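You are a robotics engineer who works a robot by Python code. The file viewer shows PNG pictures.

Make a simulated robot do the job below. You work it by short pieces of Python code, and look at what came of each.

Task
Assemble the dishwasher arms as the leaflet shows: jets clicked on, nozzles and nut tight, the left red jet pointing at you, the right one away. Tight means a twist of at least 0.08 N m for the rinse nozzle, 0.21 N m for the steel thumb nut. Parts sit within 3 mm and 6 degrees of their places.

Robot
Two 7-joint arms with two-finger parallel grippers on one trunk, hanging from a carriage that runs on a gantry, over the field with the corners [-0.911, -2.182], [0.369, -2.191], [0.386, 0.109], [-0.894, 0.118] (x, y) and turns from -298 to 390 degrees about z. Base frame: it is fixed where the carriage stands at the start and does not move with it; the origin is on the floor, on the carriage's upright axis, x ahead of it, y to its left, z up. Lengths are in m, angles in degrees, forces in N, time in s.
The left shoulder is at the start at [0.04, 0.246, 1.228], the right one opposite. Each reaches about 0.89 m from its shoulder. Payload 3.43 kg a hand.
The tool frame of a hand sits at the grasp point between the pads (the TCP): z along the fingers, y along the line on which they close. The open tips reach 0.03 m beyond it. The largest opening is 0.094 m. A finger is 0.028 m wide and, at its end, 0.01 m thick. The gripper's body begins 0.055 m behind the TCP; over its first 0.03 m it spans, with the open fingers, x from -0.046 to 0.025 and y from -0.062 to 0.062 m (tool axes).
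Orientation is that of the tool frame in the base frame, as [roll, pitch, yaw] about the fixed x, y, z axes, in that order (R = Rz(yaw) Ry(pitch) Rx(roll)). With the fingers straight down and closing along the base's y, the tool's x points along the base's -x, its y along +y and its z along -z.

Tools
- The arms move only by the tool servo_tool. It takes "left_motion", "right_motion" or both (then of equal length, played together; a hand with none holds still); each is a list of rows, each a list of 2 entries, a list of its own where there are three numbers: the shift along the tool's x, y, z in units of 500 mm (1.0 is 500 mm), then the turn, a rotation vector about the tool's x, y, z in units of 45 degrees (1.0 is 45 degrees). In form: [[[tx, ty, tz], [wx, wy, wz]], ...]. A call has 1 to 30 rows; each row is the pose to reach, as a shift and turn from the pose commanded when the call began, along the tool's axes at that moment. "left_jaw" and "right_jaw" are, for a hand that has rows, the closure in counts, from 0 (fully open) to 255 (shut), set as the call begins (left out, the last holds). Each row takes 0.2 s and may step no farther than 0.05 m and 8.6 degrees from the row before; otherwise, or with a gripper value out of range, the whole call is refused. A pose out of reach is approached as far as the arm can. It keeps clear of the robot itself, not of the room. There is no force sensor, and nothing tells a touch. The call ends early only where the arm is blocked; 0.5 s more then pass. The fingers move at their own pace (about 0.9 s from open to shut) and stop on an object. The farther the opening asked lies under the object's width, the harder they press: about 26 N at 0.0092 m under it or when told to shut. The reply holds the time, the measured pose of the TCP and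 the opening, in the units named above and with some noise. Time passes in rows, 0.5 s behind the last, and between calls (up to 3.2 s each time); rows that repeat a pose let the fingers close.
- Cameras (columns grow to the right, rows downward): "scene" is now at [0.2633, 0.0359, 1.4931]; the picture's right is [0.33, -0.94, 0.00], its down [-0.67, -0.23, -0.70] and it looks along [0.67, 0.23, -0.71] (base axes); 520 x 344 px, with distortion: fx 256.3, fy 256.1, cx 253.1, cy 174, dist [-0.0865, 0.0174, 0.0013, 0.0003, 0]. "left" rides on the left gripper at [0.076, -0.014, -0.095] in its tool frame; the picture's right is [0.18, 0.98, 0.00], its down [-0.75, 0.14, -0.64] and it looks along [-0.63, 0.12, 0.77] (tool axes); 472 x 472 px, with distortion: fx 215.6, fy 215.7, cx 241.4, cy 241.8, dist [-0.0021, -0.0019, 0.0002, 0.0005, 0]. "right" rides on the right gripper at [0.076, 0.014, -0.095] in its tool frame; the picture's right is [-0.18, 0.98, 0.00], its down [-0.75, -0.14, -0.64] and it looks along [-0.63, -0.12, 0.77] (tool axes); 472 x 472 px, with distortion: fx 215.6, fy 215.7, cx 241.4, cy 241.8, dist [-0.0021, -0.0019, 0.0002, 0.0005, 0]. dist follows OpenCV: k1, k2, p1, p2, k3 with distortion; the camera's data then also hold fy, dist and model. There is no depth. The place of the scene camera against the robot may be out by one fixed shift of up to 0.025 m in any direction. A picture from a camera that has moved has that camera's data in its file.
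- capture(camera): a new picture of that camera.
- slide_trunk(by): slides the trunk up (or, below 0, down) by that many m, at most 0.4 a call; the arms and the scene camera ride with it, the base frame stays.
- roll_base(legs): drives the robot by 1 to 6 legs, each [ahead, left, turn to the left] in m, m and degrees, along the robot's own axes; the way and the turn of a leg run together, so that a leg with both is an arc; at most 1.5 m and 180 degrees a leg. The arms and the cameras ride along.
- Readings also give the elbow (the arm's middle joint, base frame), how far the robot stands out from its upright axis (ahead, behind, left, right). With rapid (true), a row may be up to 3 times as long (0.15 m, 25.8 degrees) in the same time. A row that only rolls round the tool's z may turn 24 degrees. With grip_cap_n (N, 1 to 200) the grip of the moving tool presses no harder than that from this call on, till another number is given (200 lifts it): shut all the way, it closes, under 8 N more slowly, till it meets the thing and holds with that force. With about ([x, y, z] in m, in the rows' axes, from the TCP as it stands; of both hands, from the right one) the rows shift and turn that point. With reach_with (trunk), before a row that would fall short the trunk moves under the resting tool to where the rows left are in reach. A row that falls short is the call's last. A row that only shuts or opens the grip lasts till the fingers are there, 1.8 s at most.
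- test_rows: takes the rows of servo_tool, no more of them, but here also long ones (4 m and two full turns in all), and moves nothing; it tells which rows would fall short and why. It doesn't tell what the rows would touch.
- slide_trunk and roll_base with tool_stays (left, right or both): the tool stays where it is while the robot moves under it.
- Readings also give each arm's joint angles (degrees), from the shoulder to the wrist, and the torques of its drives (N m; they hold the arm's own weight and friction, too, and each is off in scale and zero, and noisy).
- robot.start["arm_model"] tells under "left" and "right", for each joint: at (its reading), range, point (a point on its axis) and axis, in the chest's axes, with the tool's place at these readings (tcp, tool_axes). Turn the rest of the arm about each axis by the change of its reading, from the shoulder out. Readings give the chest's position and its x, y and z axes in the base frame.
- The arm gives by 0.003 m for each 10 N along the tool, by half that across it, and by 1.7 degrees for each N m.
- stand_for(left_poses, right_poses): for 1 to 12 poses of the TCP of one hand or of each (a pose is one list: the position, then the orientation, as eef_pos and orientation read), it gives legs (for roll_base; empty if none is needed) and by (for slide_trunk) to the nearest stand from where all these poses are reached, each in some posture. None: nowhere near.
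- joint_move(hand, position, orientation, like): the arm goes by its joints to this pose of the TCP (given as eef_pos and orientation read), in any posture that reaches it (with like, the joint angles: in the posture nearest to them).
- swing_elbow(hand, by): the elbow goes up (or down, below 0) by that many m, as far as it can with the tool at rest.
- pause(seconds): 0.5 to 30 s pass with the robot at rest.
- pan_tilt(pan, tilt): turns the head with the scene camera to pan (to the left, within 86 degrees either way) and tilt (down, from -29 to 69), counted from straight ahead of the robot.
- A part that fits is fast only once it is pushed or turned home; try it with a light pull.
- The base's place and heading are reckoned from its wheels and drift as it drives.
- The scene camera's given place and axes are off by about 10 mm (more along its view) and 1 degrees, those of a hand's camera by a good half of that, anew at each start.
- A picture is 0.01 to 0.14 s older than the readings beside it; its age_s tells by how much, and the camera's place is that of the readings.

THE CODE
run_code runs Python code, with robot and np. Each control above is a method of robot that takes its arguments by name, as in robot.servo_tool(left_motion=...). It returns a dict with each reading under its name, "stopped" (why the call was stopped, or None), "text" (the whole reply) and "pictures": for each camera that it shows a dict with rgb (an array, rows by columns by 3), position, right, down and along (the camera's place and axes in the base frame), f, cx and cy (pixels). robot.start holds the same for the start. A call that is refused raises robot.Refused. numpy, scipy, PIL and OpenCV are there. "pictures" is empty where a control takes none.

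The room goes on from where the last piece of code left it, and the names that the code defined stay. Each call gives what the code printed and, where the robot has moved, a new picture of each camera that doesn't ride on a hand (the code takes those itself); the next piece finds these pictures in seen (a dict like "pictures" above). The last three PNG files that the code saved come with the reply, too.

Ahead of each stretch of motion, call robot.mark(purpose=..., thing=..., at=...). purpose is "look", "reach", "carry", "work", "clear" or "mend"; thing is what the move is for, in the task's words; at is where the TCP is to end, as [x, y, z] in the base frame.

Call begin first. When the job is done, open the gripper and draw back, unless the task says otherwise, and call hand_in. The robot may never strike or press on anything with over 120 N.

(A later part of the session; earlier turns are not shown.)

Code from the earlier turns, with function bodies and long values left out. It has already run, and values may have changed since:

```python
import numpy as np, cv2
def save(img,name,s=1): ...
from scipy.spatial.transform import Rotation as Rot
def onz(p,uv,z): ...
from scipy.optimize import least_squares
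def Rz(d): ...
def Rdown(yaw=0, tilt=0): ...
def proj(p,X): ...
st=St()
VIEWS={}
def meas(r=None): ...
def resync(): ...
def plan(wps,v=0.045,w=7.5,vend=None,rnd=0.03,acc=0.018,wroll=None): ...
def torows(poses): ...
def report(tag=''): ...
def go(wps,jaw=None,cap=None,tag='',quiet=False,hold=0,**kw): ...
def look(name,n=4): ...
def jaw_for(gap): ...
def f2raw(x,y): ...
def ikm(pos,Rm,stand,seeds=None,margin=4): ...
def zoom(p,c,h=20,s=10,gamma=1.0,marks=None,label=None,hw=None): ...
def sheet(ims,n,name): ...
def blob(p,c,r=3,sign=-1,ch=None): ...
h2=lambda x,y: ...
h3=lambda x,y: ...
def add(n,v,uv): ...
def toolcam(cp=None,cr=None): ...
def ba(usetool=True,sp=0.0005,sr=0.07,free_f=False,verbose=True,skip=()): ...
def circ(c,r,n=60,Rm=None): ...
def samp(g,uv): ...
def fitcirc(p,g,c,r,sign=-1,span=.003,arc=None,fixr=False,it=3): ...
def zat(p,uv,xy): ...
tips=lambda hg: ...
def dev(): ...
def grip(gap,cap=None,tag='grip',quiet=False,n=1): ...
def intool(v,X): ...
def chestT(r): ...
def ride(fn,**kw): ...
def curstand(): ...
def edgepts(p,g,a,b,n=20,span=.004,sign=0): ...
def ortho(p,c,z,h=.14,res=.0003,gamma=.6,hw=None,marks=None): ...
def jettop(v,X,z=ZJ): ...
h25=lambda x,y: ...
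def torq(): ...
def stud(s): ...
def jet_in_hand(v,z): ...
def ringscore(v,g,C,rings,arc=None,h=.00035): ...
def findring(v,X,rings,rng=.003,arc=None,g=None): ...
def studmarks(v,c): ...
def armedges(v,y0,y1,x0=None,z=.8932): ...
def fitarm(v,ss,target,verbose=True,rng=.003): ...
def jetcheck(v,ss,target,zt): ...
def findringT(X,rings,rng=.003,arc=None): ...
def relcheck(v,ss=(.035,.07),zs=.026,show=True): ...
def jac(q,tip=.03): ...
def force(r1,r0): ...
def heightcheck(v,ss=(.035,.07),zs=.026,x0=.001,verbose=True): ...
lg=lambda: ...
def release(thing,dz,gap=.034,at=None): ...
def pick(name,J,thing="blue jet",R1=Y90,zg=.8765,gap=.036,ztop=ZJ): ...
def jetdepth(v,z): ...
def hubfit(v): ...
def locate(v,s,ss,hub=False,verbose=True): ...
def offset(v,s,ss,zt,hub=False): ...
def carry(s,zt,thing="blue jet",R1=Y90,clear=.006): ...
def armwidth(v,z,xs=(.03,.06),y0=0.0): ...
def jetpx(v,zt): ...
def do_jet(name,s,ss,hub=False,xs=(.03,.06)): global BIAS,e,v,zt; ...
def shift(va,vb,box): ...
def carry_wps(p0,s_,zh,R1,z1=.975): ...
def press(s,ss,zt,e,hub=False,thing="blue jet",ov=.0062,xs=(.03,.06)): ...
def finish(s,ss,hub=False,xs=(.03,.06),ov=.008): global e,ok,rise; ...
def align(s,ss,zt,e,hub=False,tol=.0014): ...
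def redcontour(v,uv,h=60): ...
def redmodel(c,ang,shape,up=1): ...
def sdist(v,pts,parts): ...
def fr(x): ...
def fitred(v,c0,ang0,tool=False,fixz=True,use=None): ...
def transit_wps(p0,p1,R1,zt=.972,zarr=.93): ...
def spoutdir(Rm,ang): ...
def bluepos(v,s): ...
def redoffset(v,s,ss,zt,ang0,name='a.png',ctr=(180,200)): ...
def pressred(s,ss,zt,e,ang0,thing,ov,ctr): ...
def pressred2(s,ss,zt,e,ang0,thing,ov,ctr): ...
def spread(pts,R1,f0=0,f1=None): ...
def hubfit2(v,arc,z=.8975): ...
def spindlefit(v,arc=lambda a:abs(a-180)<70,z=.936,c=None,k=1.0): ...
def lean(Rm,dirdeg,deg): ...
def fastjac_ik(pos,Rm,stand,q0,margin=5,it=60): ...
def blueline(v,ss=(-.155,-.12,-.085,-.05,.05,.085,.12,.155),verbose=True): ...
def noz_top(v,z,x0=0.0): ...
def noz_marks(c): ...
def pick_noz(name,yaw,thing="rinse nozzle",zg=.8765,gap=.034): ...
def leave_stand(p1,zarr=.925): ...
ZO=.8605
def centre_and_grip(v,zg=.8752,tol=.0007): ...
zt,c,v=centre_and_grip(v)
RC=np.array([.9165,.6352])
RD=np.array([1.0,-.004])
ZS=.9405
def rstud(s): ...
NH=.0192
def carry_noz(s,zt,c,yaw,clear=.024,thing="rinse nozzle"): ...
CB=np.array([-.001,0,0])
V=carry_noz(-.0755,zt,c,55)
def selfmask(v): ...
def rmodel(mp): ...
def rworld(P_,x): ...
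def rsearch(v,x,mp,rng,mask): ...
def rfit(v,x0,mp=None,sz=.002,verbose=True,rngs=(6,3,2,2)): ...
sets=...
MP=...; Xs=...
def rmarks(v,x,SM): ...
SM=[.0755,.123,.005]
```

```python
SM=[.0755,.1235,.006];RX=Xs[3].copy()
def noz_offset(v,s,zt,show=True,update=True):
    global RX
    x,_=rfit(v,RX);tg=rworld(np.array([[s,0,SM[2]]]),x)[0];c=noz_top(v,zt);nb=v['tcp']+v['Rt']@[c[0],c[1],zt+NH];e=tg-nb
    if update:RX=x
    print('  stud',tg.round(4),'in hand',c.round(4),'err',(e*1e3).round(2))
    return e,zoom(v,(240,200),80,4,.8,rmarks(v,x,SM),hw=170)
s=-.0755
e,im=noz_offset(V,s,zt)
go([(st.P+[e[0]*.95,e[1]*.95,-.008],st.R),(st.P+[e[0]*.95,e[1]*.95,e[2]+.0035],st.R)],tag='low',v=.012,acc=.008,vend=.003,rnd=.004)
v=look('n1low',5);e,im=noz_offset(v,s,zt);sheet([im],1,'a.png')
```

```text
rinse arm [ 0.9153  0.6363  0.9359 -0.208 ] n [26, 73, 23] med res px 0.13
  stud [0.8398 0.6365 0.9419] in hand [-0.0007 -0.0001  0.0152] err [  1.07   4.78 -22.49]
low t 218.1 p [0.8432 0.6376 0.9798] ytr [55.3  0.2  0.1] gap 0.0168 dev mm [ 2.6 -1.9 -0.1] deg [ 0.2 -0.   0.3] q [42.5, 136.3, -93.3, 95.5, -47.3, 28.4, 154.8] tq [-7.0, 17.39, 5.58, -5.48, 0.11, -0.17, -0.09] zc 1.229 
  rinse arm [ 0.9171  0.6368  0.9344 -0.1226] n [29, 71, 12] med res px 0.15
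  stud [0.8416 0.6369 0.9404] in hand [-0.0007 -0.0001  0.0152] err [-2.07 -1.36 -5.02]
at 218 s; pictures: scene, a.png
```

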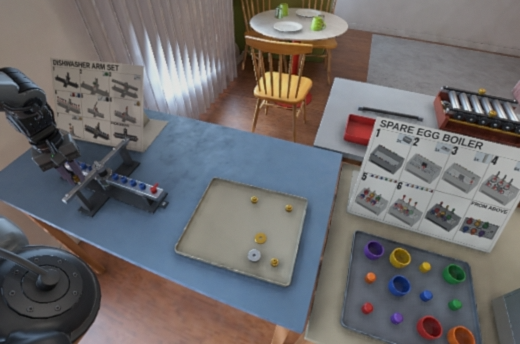

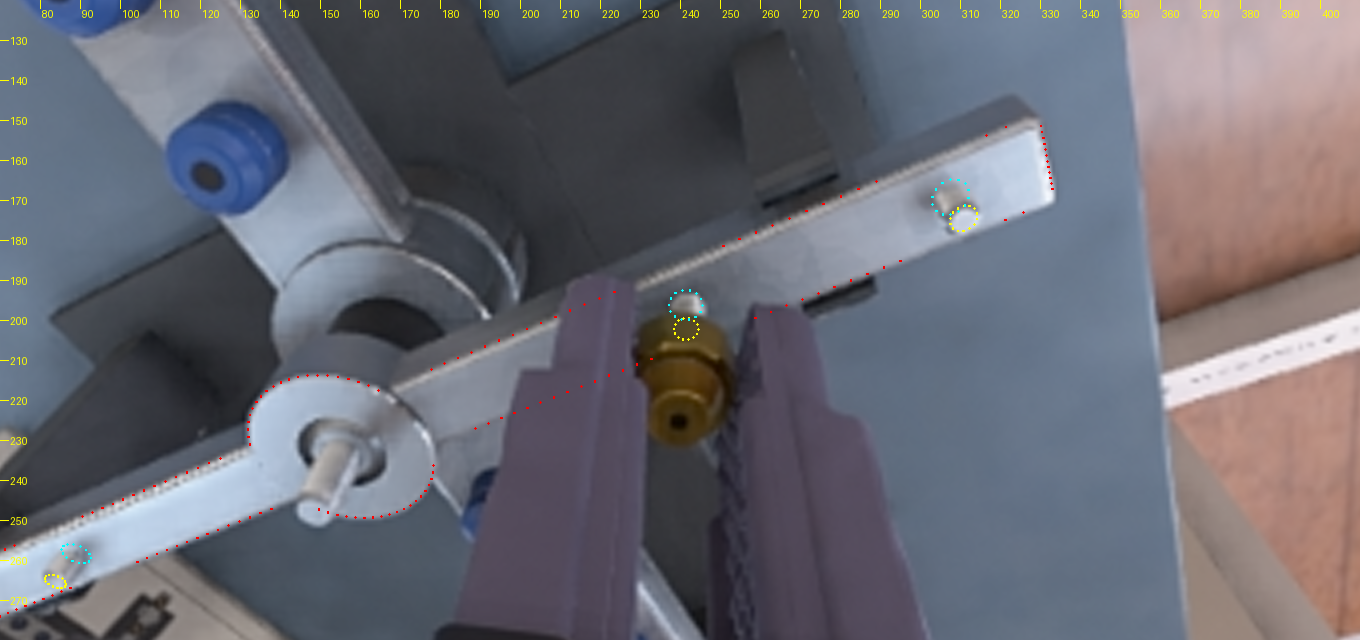

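```python
def noz_align(s,zt,e,tol=.0007,gap=.0018,n=4):
    im=None
    for it in range(n):
        if np.hypot(*e[:2])<tol and e[2]>-.005:break
        dz=min(0,e[2]+gap)
        go([(st.P+[e[0]*.7,e[1]*.7,dz],st.R)],tag='align',v=.005,acc=.006,vend=.003)
        v=look(f'nal{s}',5);e,im=noz_offset(v,s,zt)
    if im is not None:sheet([im],1,'a.png')
    return e
e=noz_align(s,zt,e)
```

```text
align t 218.6 p [0.8406 0.6359 0.978 ] ytr [55.3  0.2  0.1] gap 0.0168 dev mm [ 1.4 -2.6  1.3] deg [ 0.2 -0.   0.3] q [42.9, 136.4, -93.7, 95.9, -47.0, 28.0, 154.9] tq [-7.0, 17.03, 5.64, -5.61, 0.16, -0.14, -0.07] zc 1.2289 
  rinse arm [ 0.9161  0.6356  0.9354 -0.182 ] n [31, 62, 12] med res px 0.17
  stud [0.8406 0.6358 0.9414] in hand [-0.0007 -0.0001  0.0152] err [-0.48 -0.79 -2.22]
align t 219.1 p [0.8412 0.6344 0.9767] ytr [55.3  0.2  0.1] gap 0.0168 dev mm [ 2.4 -3.6  0.4] deg [ 0.2 -0.   0.3] q [43.0, 136.5, -93.7, 96.3, -47.1, 27.8, 155.1] tq [-6.98, 17.3, 5.8, -5.88, 0.01, -0.07, -0.11] zc 1.229 
  rinse arm [ 0.9175  0.6351  0.935  -0.154 ] n [29, 62, 12] med res px 0.16
  stud [0.842  0.6353 0.941 ] in hand [-0.0007 -0.      0.0152] err [ 0.3   0.25 -1.3 ]
at 219 s; pictures: scene, a.png
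```

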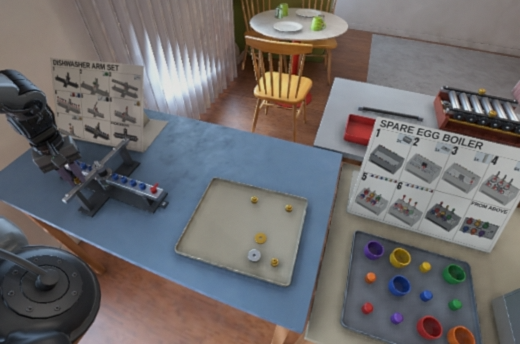

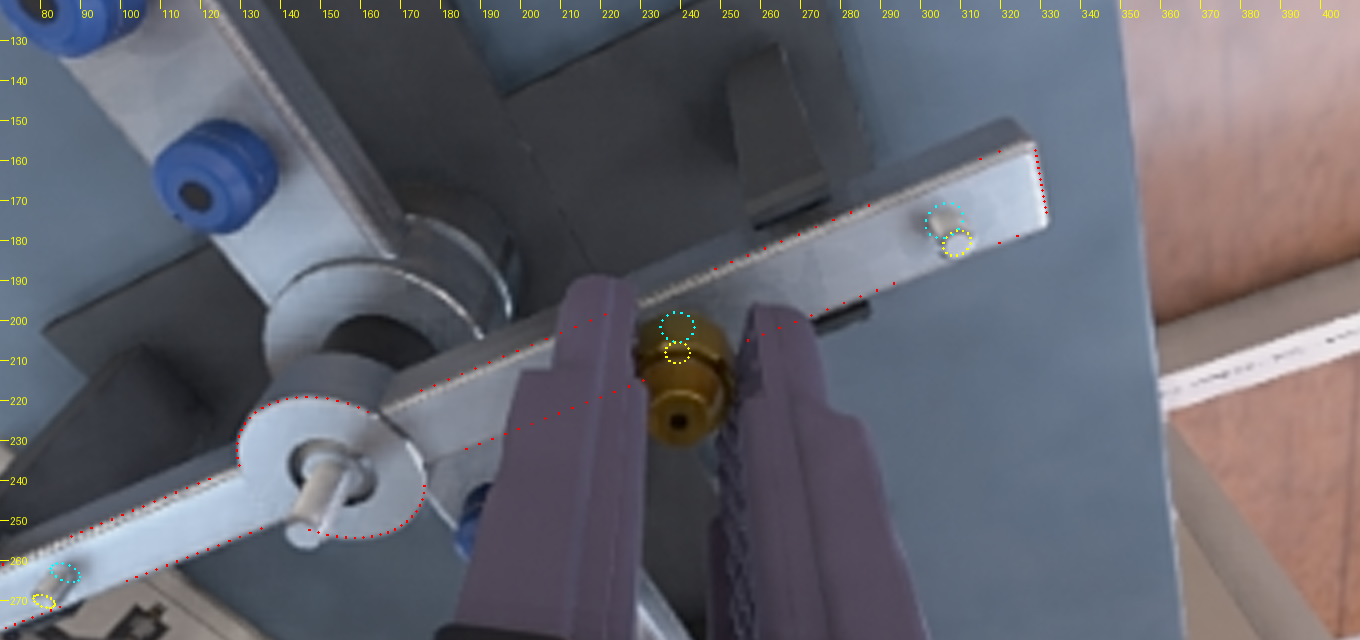

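```python
r0=lg()
robot.mark(purpose="work",thing="rinse nozzle",at=[.841,.635,.968])
go([(st.P+[0,0,-.0055],st.R)],tag='touch',v=.003,acc=.004,vend=.002);print('  F',force(lg(),r0))
v=look('n1t',5);e,im=noz_offset(v,s,zt);sheet([im],1,'a.png')
print(robot.test_rows(left_motion=[[[0,0,0],[0,0,k*20/45]] for k in range(1,17)])['text'])
```

```text
touch t 219.7 p [0.8398 0.6347 0.9722] ytr [55.3  0.1  0.1] gap 0.0168 dev mm [ 1.  -3.3  1.4] deg [0.1 0.  0.3] q [43.4, 136.0, -94.4, 96.0, -46.8, 27.5, 155.0] tq [-6.85, 15.55, 4.77, -6.0, 0.34, -0.35, -0.16] zc 1.229 
  F [ 1.3  1.3 -5.5]
  rinse arm [ 0.9165  0.636   0.9347 -0.5704] n [30, 59, 12] med res px 0.18
  stud [0.841  0.6367 0.9407] in hand [-0.0007 -0.0001  0.0152] err [0.73 1.41 2.95]
every row is in reach
at 220 s; pictures: scene, a.png
```

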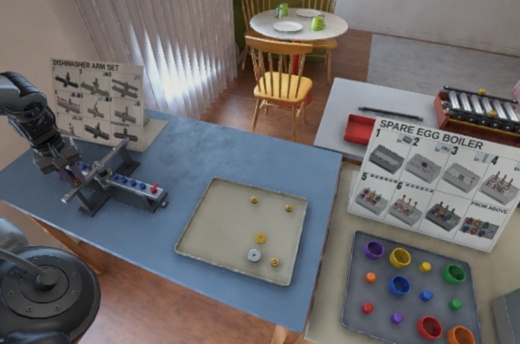

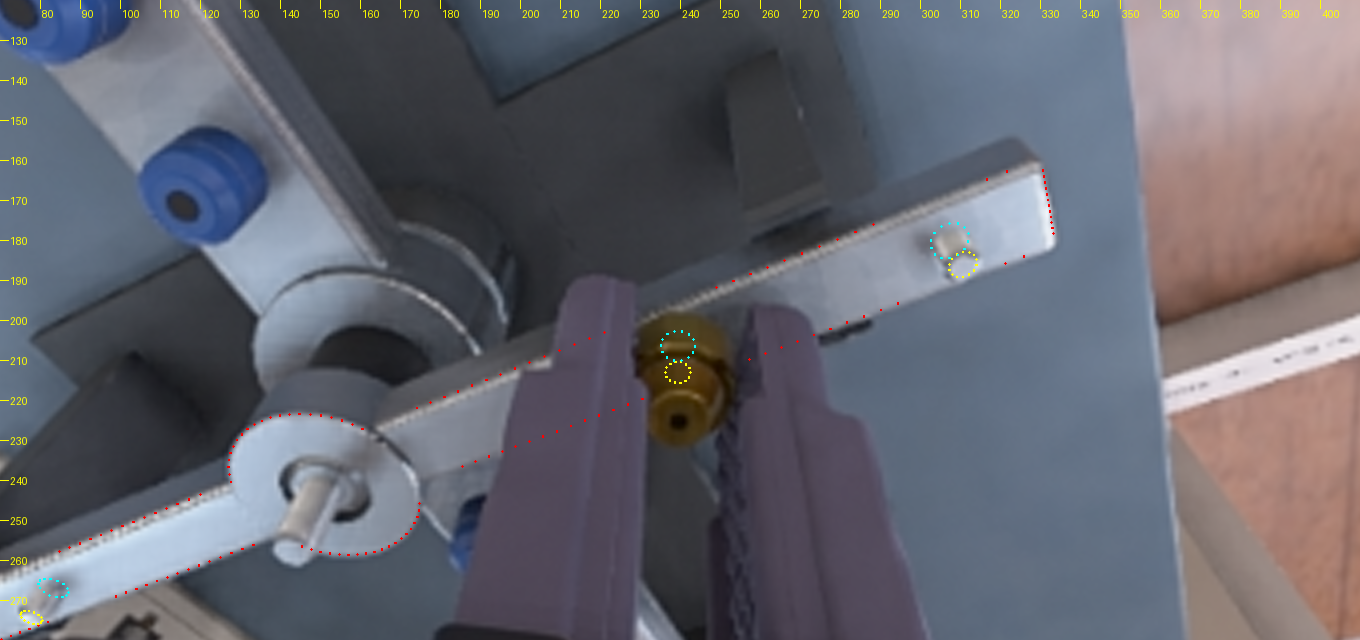

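```python
def stud_in_tool(v,s,x): return intool(v,rworld(np.array([[s,0,SM[2]]]),x)[0])
print(stud_in_tool(v,s,RX))
for nm in('n1t','nal-0.0755','n1low','nh-0.0755'):
    vv=VIEWS[nm];cs=np.array([bluepos(vv,q)[0] for q in(-.05,-.085)]);print(nm,cs.round(4).tolist(),np.linalg.norm(cs[0]-cs[1])/.035)
def nozsize(v,z,x0=0):
    T2=toolcam();c=noz_top(v,z,x0);g=v['f32'][...,0]
    ci=fitcirc(T2,g,c,.0013,1,.001);return c.round(4),round(ci[1],5)
for nm in('g2at','nozc','nozgrip','n1t'): print(nm,VIEWS[nm]['tcp'][2]-ZO,nozsize(VIEWS[nm],.0152,0))
try: print(robot.test_rows(left_motion=[[[0,0,0],[0,0,k*20/45]] for k in range(1,5)],about=[-.002,0,0])['text'])
except Exception as ex: print(ex)
vv=VIEWS['nozgrip'];save(vv['rgb'][:320],'a.png',3)
```

```text
[-0.00228152  0.00013407  0.0314568 ]
n1t [[0.9154, 0.5842, 0.9117], [0.915, 0.5493, 0.9117]] 0.9981433054173174
nal-0.0755 [[0.9165, 0.5842, 0.9117], [0.9161, 0.5493, 0.9117]] 0.9969712407345261
n1low [[0.9159, 0.5858, 0.9117], [0.9155, 0.5511, 0.9117]] 0.9934562353547173
nh-0.0755 [[0.9149, 0.5854, 0.9117], [0.9146, 0.5503, 0.9117]] 1.0029421239286143
g2at 0.016899999999999915 (array([-0.0021,  0.0027,  0.0152]), np.float64(0.00145))
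nozc 0.015199999999999991 (array([-0.0003, -0.    ,  0.0152]), np.float64(0.00148))
nozgrip 0.015199999999999991 (array([-0.0007, -0.    ,  0.0152]), np.float64(0.00139))
n1t 0.11169999999999991 (array([-0.0007, -0.0001,  0.0152]), np.float64(0.00143))
every row is in reach
at 220 s; pictures: scene, a.png
```

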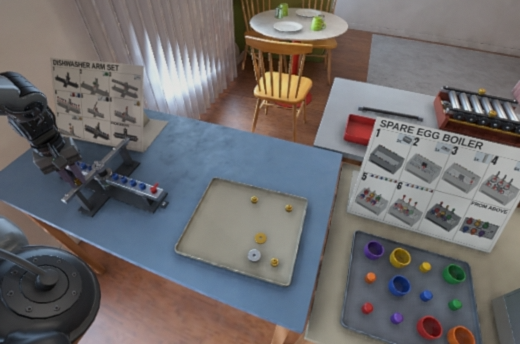

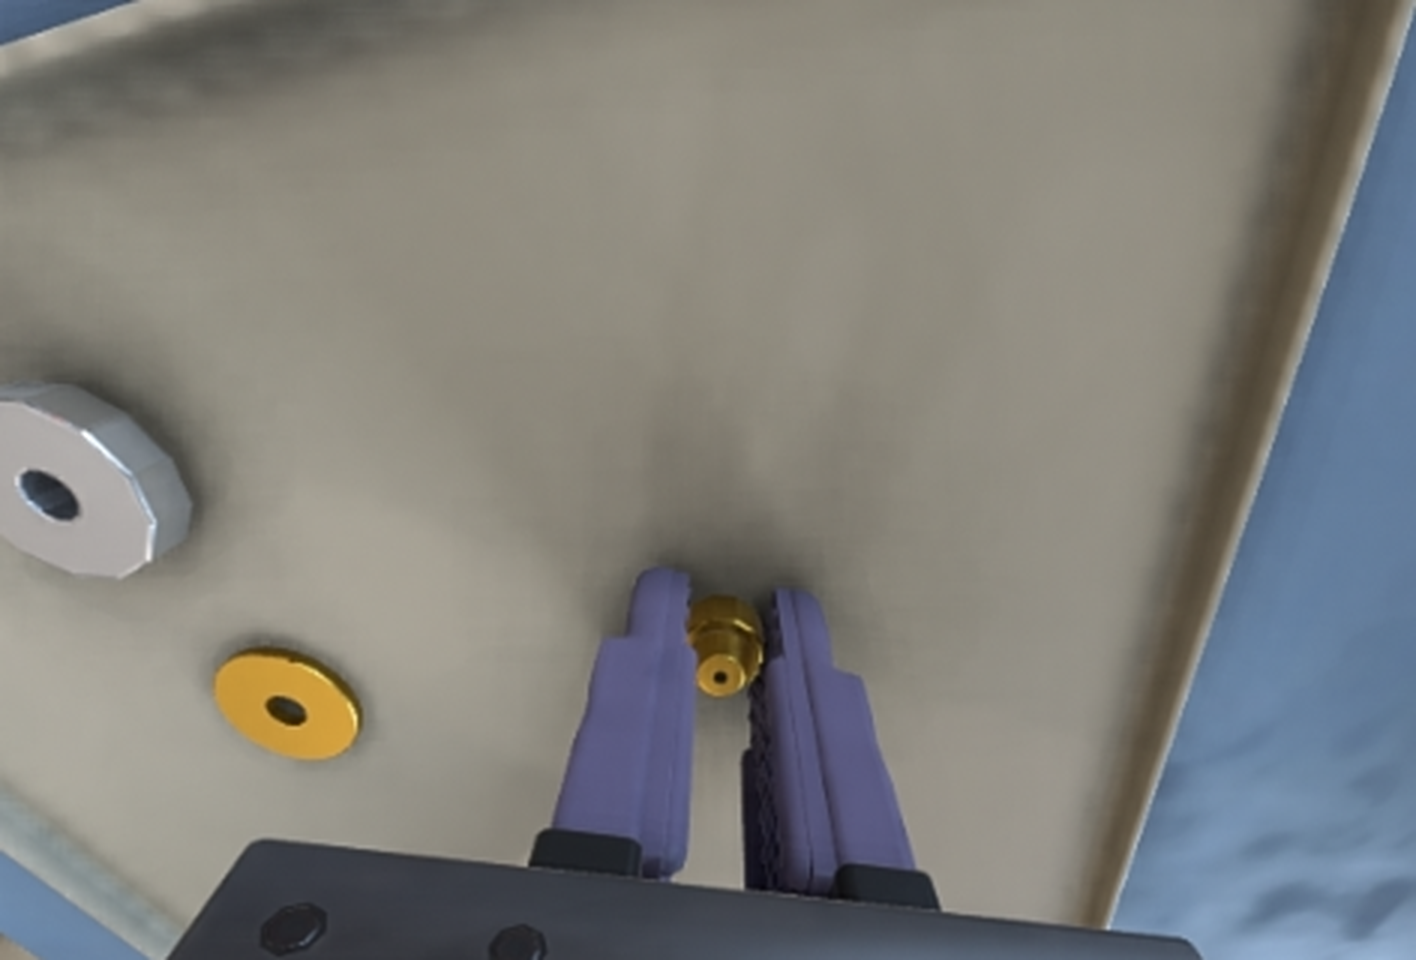

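```python
import inspect
v=look('n1seat',6)
sheet([zoom(v,(240,200),80,4,.8,None,hw=170)],1,'a.png')
print(force(st.r,r0), r0['left_joint torques'])
```

```text
[ 1.3  1.3 -5.5] [-6.98, 17.3, 5.8, -5.88, 0.01, -0.07, -0.11]
at 220 s; pictures: a.png
```

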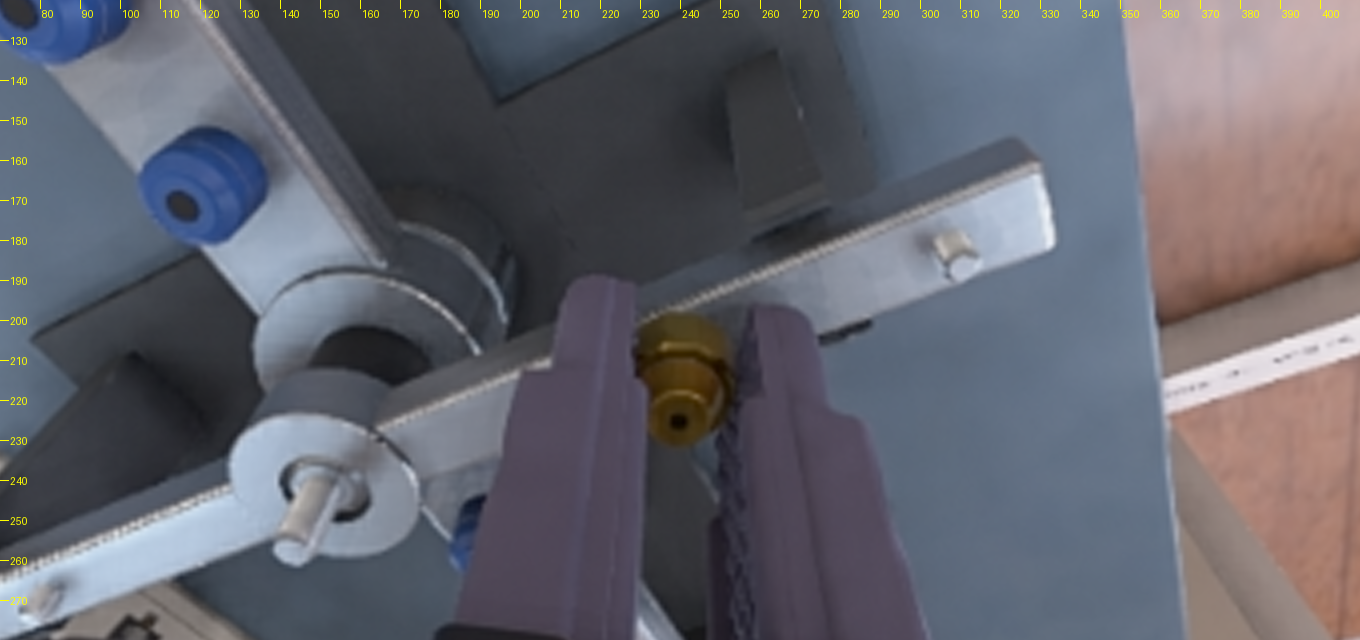

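```python
def turn(deg,ax=(0,0),dz=0.0,step=20,tag='turn',jaw=None,cap=None,quiet=False):
    """roll about the tool-z line through tool point ax; + = clockwise from above"""
    n=int(np.ceil(abs(deg)/step));an=np.arange(1,n+1)/n*deg
    rows=[[[0,0,float(dz*k/n/0.5)],[0,0,float(a/45)]] for k,a in enumerate(an,1)]
    kw=dict(left_motion=rows)
    a3=np.array([ax[0],ax[1],0.0])
    if np.abs(a3).max()>0:kw['about']=list(map(float,a3))
    if jaw is not None:kw['left_jaw']=int(jaw)
    if cap is not None:kw['grip_cap_n']=cap
    r=robot.servo_tool(**kw);st.r=r
    R1=st.R@Rot.from_euler('z',deg,degrees=True).as_matrix()
    st.P=st.P+st.R@(a3+[0,0,dz])-R1@a3;st.R=R1
    st.log.append((tag,st.P.copy(),st.R.copy(),{k:v for k,v in r.items() if k!='pictures'}))
    if r['stopped']:
        report(tag);print(r['text']);resync();raise RuntimeError('stopped: '+str(r['stopped']))
    if not quiet:report(tag)
    return r
robot.mark(purpose="work",thing="rinse nozzle",at=list(map(float,meas()[0])))
turn(120,(-.0017,0))
print(force(st.r,r0))
v=look('n1t120',6)
x,_=rfit(v,RX);print(x,RX,stud_in_tool(v,s,x),noz_top(v,.0175))
sheet([zoom(v,(240,200),80,4,.8,rmarks(v,x,SM),hw=170)],1,'a.png')
```

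```text
turn t 221.3 p [0.84   0.636  0.9725] ytr [-65.    0.3  -0.3] gap 0.0168 dev mm [ 0.9 -4.9  1.7] deg [-0.4  0.1 -0. ] q [18.6, 135.1, -97.7, 98.1, -15.8, 34.8, 50.4] tq [-6.41, 21.83, 1.11, -9.81, -0.24, -1.54, -0.16] zc 1.229 
[0.8 7.4 1.8]
  rinse arm [ 0.9169  0.6325  0.9359 -1.2864] n [19, 62, 12] med res px 0.23
[ 0.91688864  0.63254543  0.93593856 -1.28643789] [ 0.91647097  0.63597678  0.93474751 -0.57044452] [-0.00202954  0.00069224  0.03056928] [-0.00226334  0.00020357  0.0175    ]
at 221 s; pictures: scene, a.png
```

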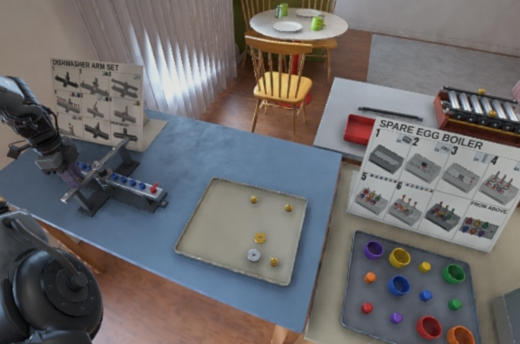

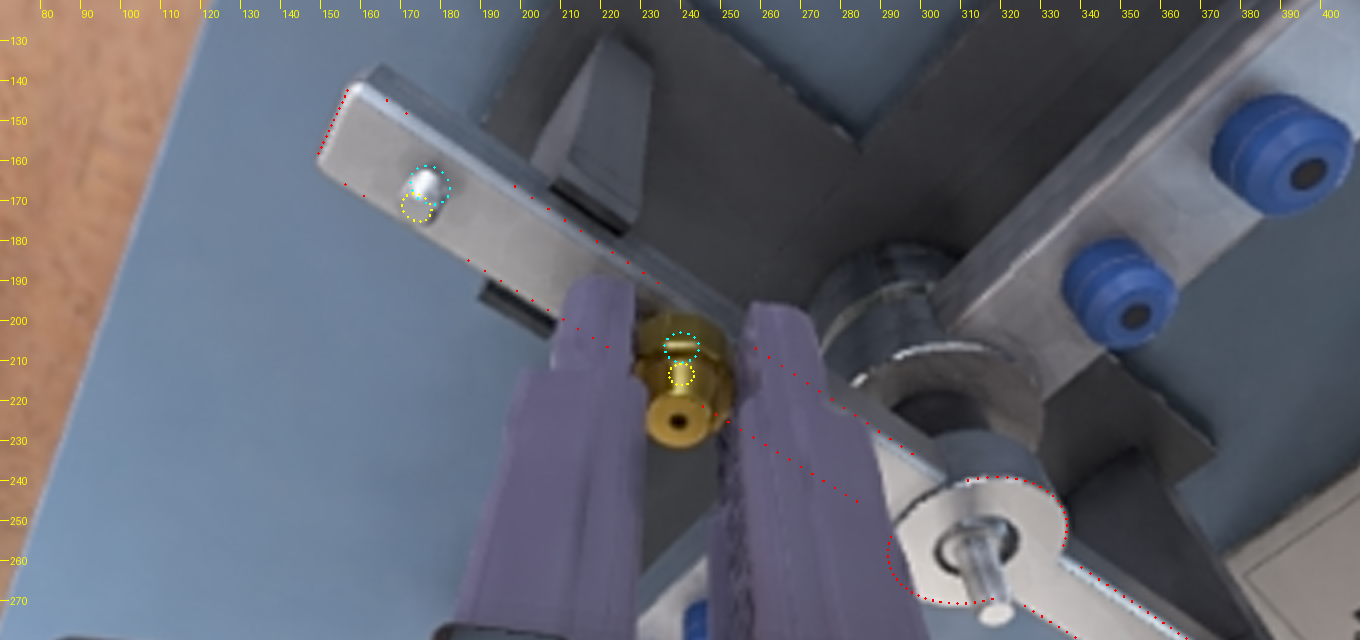

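```python
def turn(deg,ax=(0,0),sh=(0,0,0),step=20,tag='turn',jaw=None,cap=None,quiet=False,dry=False,pre=0):
    """roll about the tool-z line through tool point ax; + = clockwise from above; sh (base axes) is taken up in the first row"""
    sh=np.array(sh,float);an=[]
    a0=0
    if np.abs(sh).max()>0:a0=np.sign(deg)*min(8,abs(deg));an=[a0]
    n=int(np.ceil(abs(deg-a0)/step));an=[0]*pre+an+list(a0+np.arange(1,n+1)/max(n,1)*(deg-a0))
    t=st.R.T@sh
    rows=[[list(map(float,(t if k>=pre else 0*t)/0.5)),[0,0,float(a/45)]] for k,a in enumerate(an)]
    kw=dict(left_motion=rows)
    a3=np.array([ax[0],ax[1],0.0])
    if np.abs(a3).max()>0:kw['about']=list(map(float,a3))
    if dry:return robot.test_rows(**kw)['text']
    if jaw is not None:kw['left_jaw']=int(jaw)
    if cap is not None:kw['grip_cap_n']=cap
    r=robot.servo_tool(**kw);st.r=r
    R1=st.R@Rot.from_euler('z',deg,degrees=True).as_matrix()
    st.P=st.P+sh+st.R@a3-R1@a3;st.R=R1
    st.log.append((tag,st.P.copy(),st.R.copy(),{k:v for k,v in r.items() if k!='pictures'}))
    if r['stopped']:
        report(tag);print(r['text']);resync();raise RuntimeError('stopped: '+str(r['stopped']))
    if not quiet:report(tag)
    return r
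print(st.r["left joints allow a turn about the tool's z of"])
for d in (200,220,240):print(d,turn(d,(-.001,0),(.0005,-.0032,0),dry=True))
```

```text
[260.0, -150.0]
200 every row is in reach
220 every row is in reach
240 every row is in reach
at 221 s; pictures: scene
```

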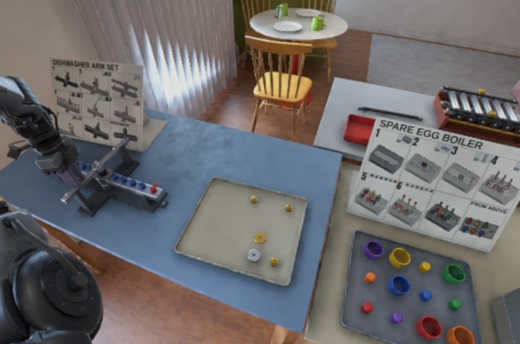

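```python
turn(220,(-.001,0),(.0005,-.0032,0))
v=look('n1t340',6)
x,_=rfit(v,RX);print(x,stud_in_tool(v,s,x),noz_top(v,.0175))
va=VIEWS['n1seat'];xa,_=rfit(va,RX);print(xa,stud_in_tool(va,s,xa),noz_top(va,.0175))
sheet([zoom(v,(240,200),80,4,.8,rmarks(v,x,SM),hw=170)],1,'a.png')
```

```text
turn t 224.1 p [0.8404 0.634  0.9711] ytr [75.1  0.5  0.2] gap 0.0168 dev mm [ 0.7 -1.8  0.3] deg [0.5 0.1 0.1] q [-28.8, 129.2, -99.9, 96.9, 42.0, 28.5, -138.9] tq [-0.57, 21.33, -4.19, -5.66, 0.86, 0.03, -0.07] zc 1.2286 
  rinse arm [ 0.9163  0.6345  0.9353 -1.319 ] n [39, 56, 12] med res px 0.19
[ 0.9162837   0.63449611  0.93527683 -1.31896119] [-0.00200234  0.00008013  0.02984224] [-0.00244237  0.00023241  0.0175    ]
  rinse arm [ 0.9165  0.636   0.9347 -0.5723] n [30, 58, 12] med res px 0.17
[ 0.91647001  0.63598439  0.93473438 -0.57232709] [-0.00228927  0.00014056  0.03146995] [-0.0023216   0.00021198  0.0175    ]
at 224 s; pictures: scene, a.png
```

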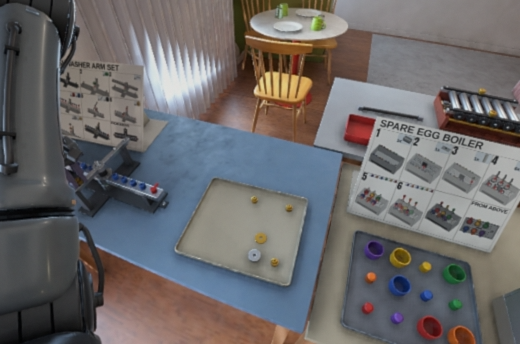

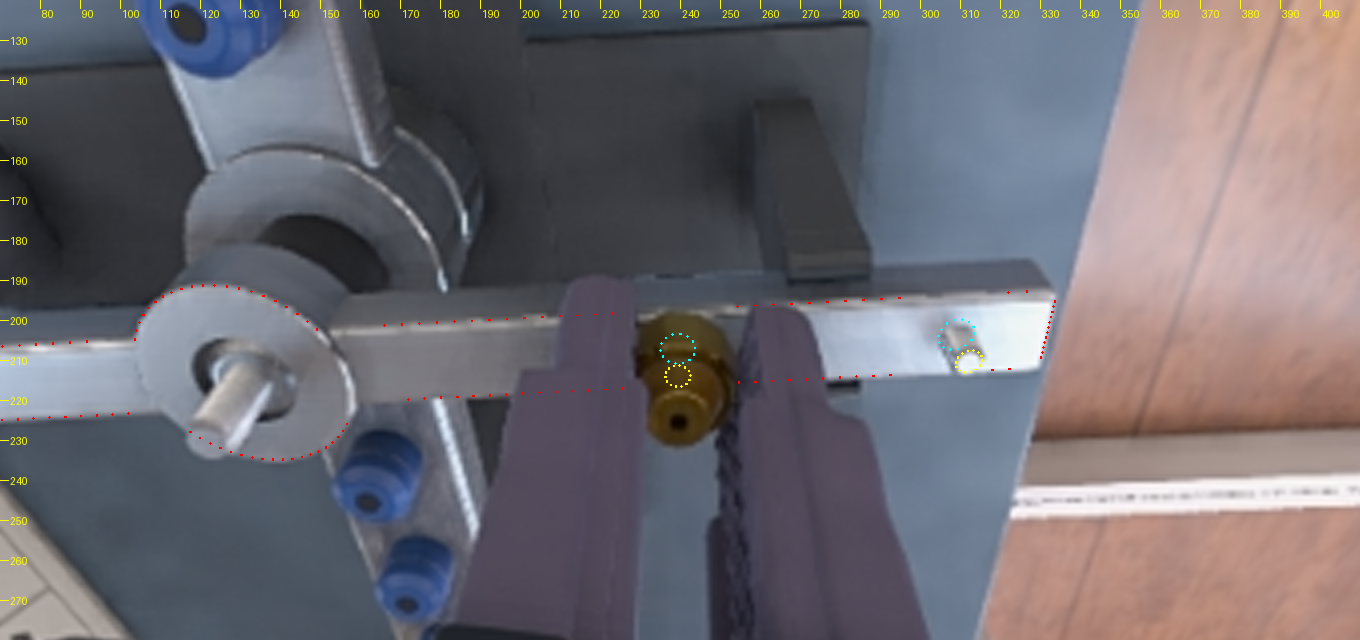

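```python
print(st.r["left joints allow a turn about the tool's z of"])
for d in (-360,-330):print(d,turn(d,(-.001,0),dry=True,pre=1,step=23))
v=VIEWS['n1t340'];sheet([zoom(v,(240,215),24,12,.7),zoom(VIEWS['n1t120'],(240,215),24,12,.7)],2,'a.png')
```

```text
[40.0, -360.0]
-360 every row is in reach
-330 every row is in reach
at 224 s; pictures: scene, a.png
```

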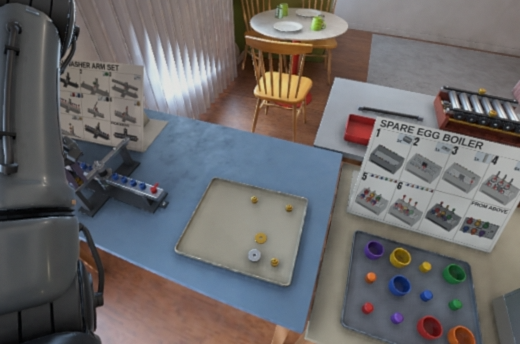

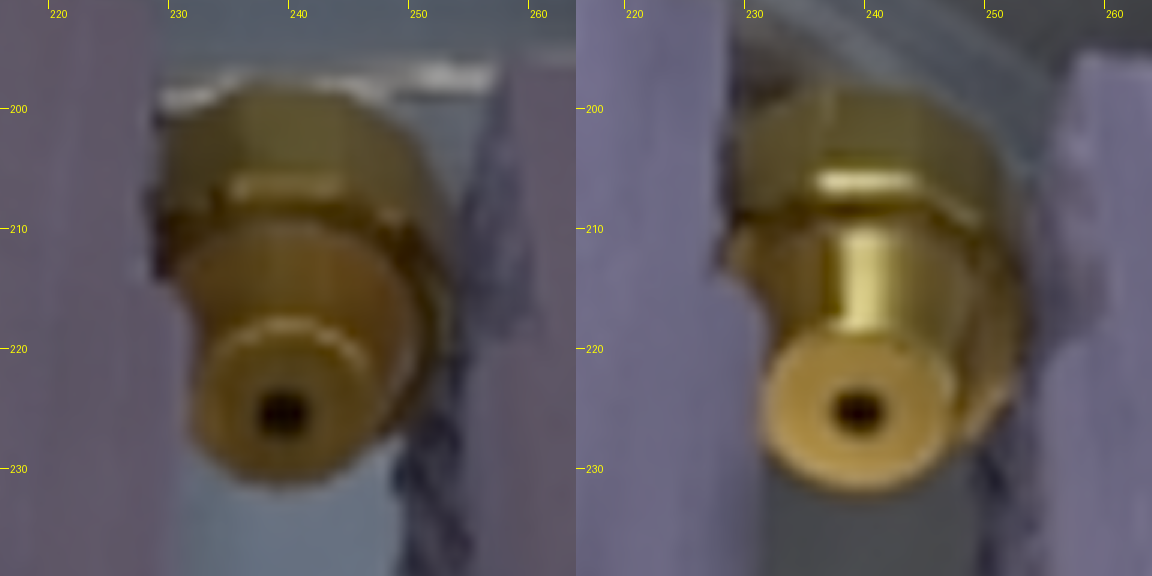

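```python
robot.mark(purpose="work",thing="rinse nozzle",at=list(map(float,meas()[0])))
turn(-360,(-.001,0),pre=1,step=23,jaw=jaw_for(.028),tag='wind back')
v=look('n1b1',6)
x,_=rfit(v,RX);print(x,stud_in_tool(v,s,x),noz_top(v,.0175))
sheet([zoom(v,(240,200),80,4,.8,rmarks(v,x,SM),hw=170)],1,'a.png')
```

```text
wind back t 228.2 p [0.8405 0.6345 0.9718] ytr [75.4 -0.   0. ] gap 0.0278 dev mm [ 0.8 -1.3  1. ] deg [0.  0.  0.4] q [47.9, 136.0, -93.5, 95.3, -52.3, 25.6, 172.6] tq [-7.62, 15.46, 6.03, -4.98, 0.13, -0.12, -0.07] zc 1.2287 
  rinse arm [0.9172 0.6368 0.9351 0.0988] n [35, 49, 12] med res px 0.18
[0.91717039 0.63679126 0.93510305 0.09875604] [-0.00238639 -0.00058795  0.03069695] [-0.00231859 -0.00030907  0.0175    ]
at 228 s; pictures: scene, a.png
```

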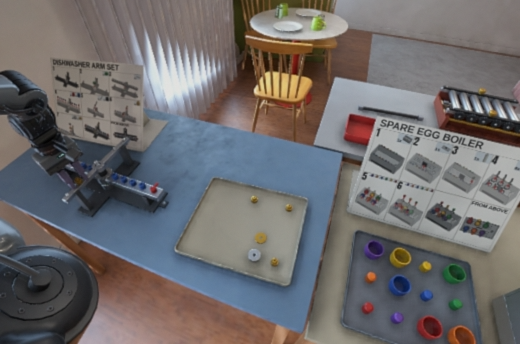

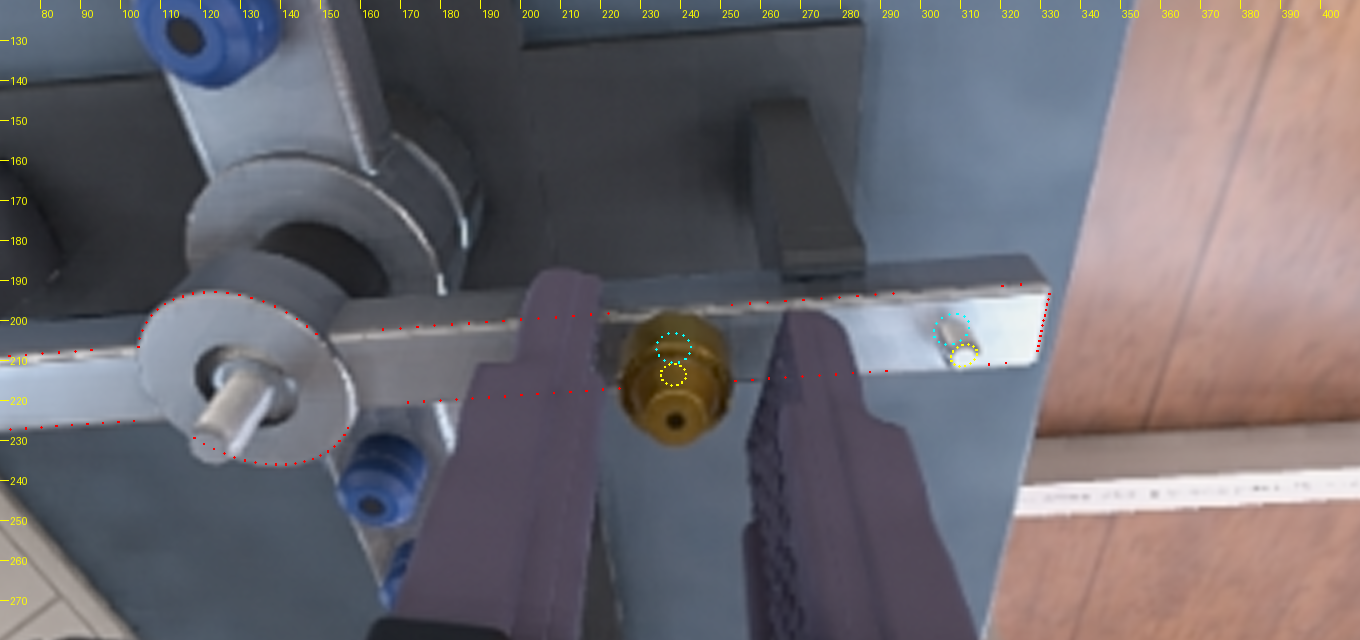

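```python
turn(120,(-.001,0),(0,0,-.001),pre=1,jaw=255,tag='stroke 2')
v=look('n1s2a',6)
x,_=rfit(v,RX);print(x,stud_in_tool(v,s,x),noz_top(v,.0175))
sheet([zoom(v,(240,215),24,12,.7),zoom(v,(240,215),72,4,.7)],2,'a.png')
```

```text
stroke 2 t 230.7 p [0.8404 0.6355 0.9726] ytr [-44.7   0.1  -0. ] gap 0.0168 dev mm [ 1.1 -2.   2.8] deg [-0.1 -0.1  0.3] q [23.9, 135.6, -96.9, 98.3, -22.8, 33.2, 67.2] tq [-5.89, 18.13, 2.05, -6.35, 0.21, -0.31, -0.16] zc 1.2289 
  rinse arm [ 0.9184  0.6347  0.9404 -0.5096] n [0, 19, 12] med res px 0.12
[ 0.91837088  0.63468244  0.9403757  -0.50961636] [-0.00181537  0.0016363   0.02622751] [-0.0024845   0.00018974  0.0175    ]
at 231 s; pictures: scene, a.png
```

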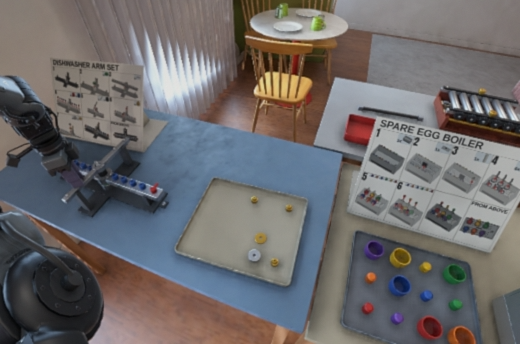

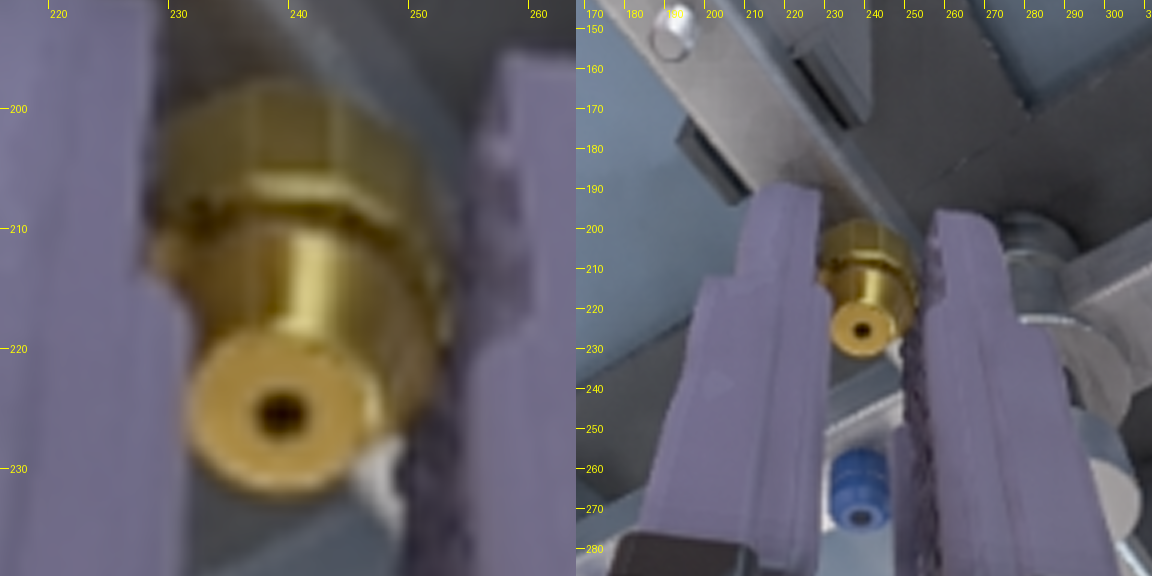

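```python
turn(120,(-.001,0),tag='stroke 2b')
v=look('n1s2b',6)
print(noz_top(v,.0175))
sheet([zoom(v,(240,215),24,12,.7),zoom(v,(240,215),72,4,.7)],2,'a.png')
```

```text
stroke 2b t 232.4 p [0.8418 0.6356 0.9712] ytr [-165.     0.2    0. ] gap 0.0168 dev mm [ 0.8 -1.5  1.4] deg [-0.1  0.2 -0. ] q [-2.2, 133.0, -99.4, 98.6, 10.8, 34.7, -35.4] tq [-3.07, 21.18, -0.33, -6.97, 0.45, -0.25, -0.12] zc 1.2289 
[-0.00244688  0.00018652  0.0175    ]
at 232 s; pictures: scene, a.png
```

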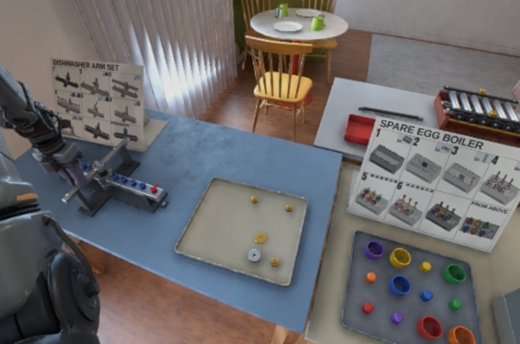

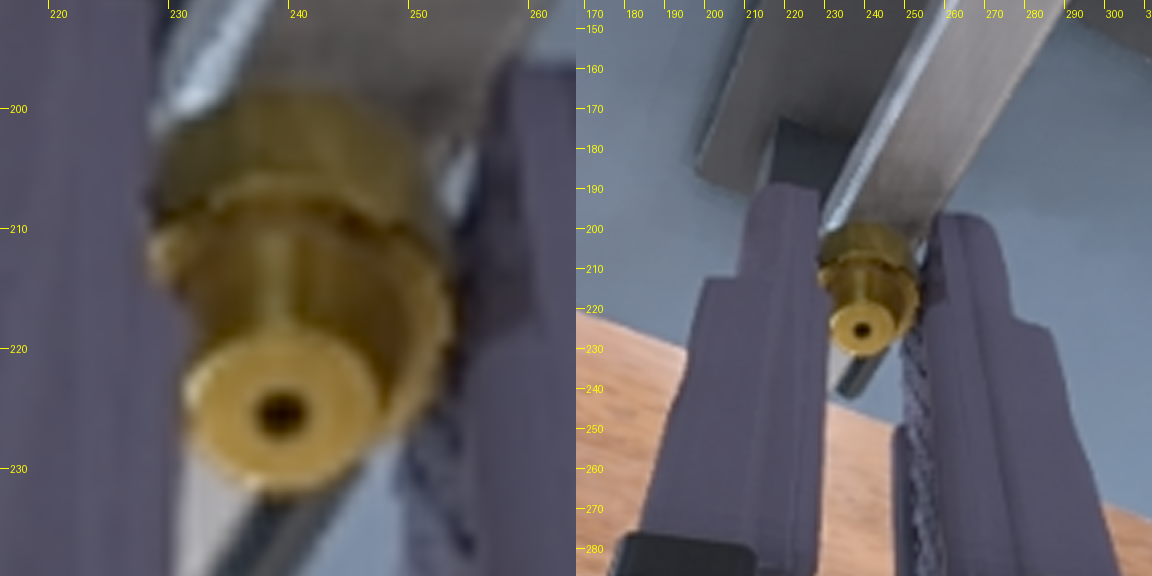

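```python
print(st.r["left joints allow a turn about the tool's z of"])
turn(120,(-.001,0),tag='stroke 2c')
v=look('n1s2c',6)
x,_=rfit(v,RX);print(x,stud_in_tool(v,s,x),noz_top(v,.0175))
sheet([zoom(v,(240,215),24,12,.7),zoom(v,(240,215),72,4,.7)],2,'a.png')
```

```text
[160.0, -250.0]
stroke 2c t 233.9 p [0.8411 0.6337 0.9715] ytr [75.2  0.1  0. ] gap 0.0168 dev mm [ 1.4 -2.1  1.7] deg [ 0.1 -0.   0.2] q [-27.4, 129.3, -100.1, 96.9, 40.9, 29.0, -139.6] tq [-1.59, 21.35, -4.95, -6.03, 0.03, -0.22, -0.12] zc 1.2289 
  rinse arm [ 0.9173  0.6357  0.936  -0.4011] n [37, 56, 12] med res px 0.2
[ 0.91725408  0.63565187  0.93602608 -0.40112561] [-0.00251426 -0.00000055  0.02947835] [-0.00252311  0.0001724   0.0175    ]
at 234 s; pictures: scene, a.png
```

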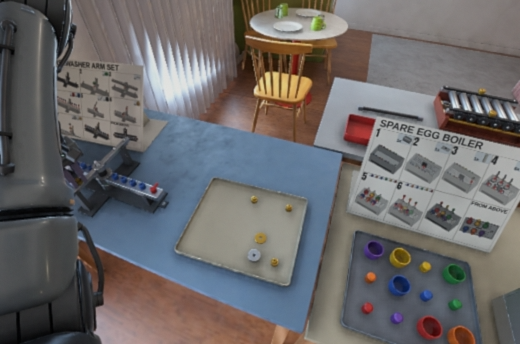

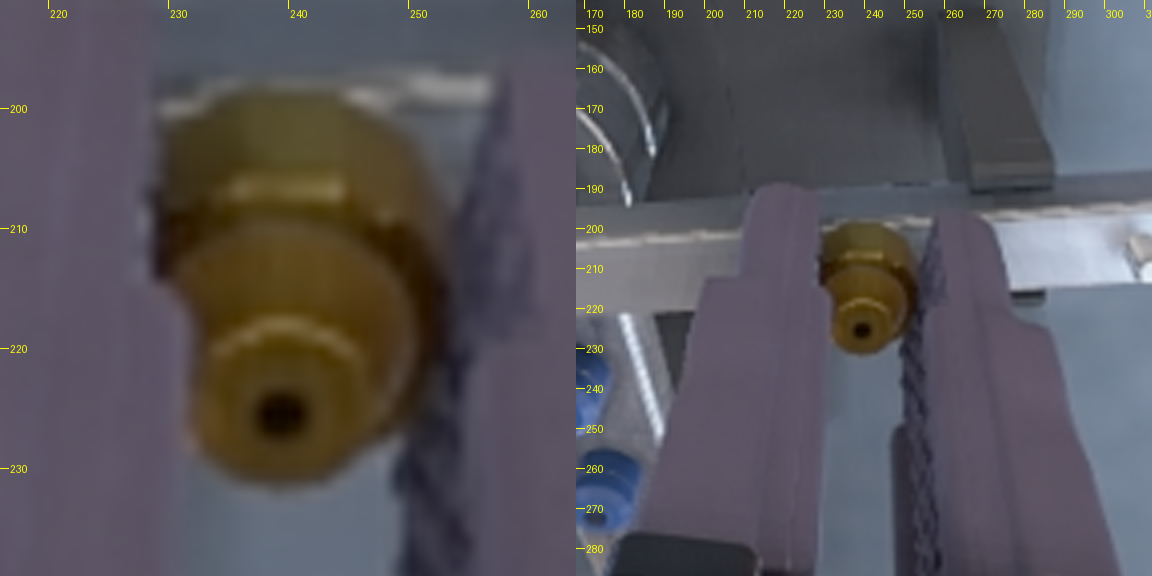

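```python
def hgt(v,s):
    x,_=rfit(v,RX);a=stud_in_tool(v,s,x);c=noz_top(v,.0175);c2=noz_top(v,.0185);z=.0175+(a[0]-c[0])/(c2[0]-c[0])*.001
    print('  stud in tool',a.round(4),'orifice',c.round(4),'height over stud top mm',round((a[2]-z)*1e3,2));return a[2]-z
turn(-360,(-.001,0),(0,0,0),pre=1,step=23,jaw=jaw_for(.028),tag='wind back')
v=look('n1b2',6);hgt(v,s)
c=noz_top(v,.0175);assert abs(c[1])<.0015 and abs(c[0]+.002)<.002
turn(135,(-.001,0),(0,0,-.0005),pre=1,jaw=255,tag='stroke 3')
v=look('n1s3a',6)
sheet([zoom(v,(240,215),24,12,.7),zoom(v,(240,215),72,4,.7)],2,'a.png')
```

```text
wind back t 238.2 p [0.8415 0.6335 0.9713] ytr [75.6  0.1  0.1] gap 0.028 dev mm [ 1.8 -2.3  1.5] deg [0.1 0.1 0.6] q [49.1, 135.8, -93.5, 95.1, -53.4, 24.9, 172.4] tq [-8.19, 14.73, 6.26, -5.21, 0.1, 0.01, -0.09] zc 1.2287 
  rinse arm [0.9172 0.6371 0.9361 0.5881] n [37, 51, 12] med res px 0.18
  stud in tool [-0.0028  0.0004  0.0292] orifice [-0.003   0.0006  0.0175] height over stud top mm 12.03
stroke 3 t 240.9 p [0.8407 0.6355 0.9717] ytr [-59.8   0.   -0. ] gap 0.0167 dev mm [ 1.2 -2.2  2.4] deg [-0.   0.   0.2] q [20.4, 135.4, -97.3, 98.6, -18.2, 33.6, 54.6] tq [-5.34, 21.34, 2.48, -6.64, -0.03, 0.02, -0.05] zc 1.2269
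at 241 s; pictures: scene, a.png
```

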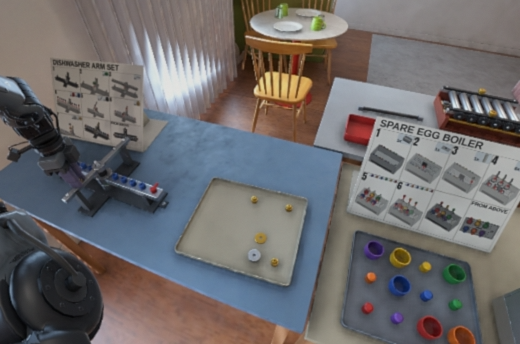

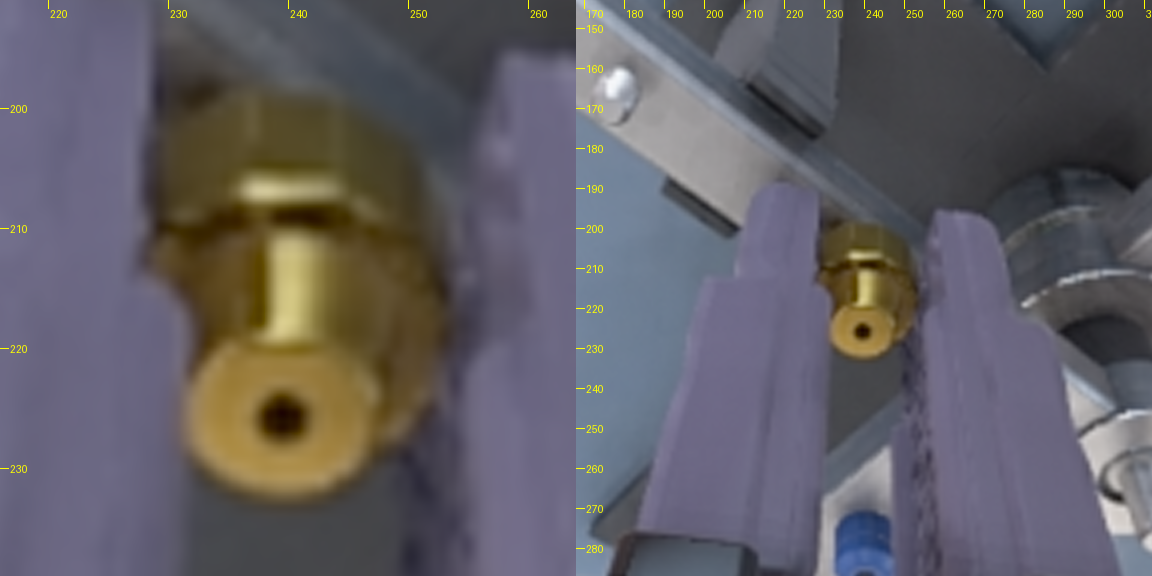

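```python
turn(112,(-.0015,0),tag='stroke 3b')
v=look('n1s3b',6)
sheet([zoom(v,(240,215),24,12,.7),zoom(v,(240,215),72,4,.7)],2,'a.png')
```

```text
stroke 3b t 242.6 p [0.8432 0.635  0.9709] ytr [-171.9    0.1   -0.1] gap 0.0167 dev mm [ 1.5 -1.6  1.6] deg [0.1 0.1 0.1] q [-3.1, 133.0, -99.2, 98.7, 11.7, 34.5, -41.5] tq [-2.97, 22.56, -0.45, -8.14, 0.76, -0.43, -0.14] zc 1.2276
at 243 s; pictures: scene, a.png
```

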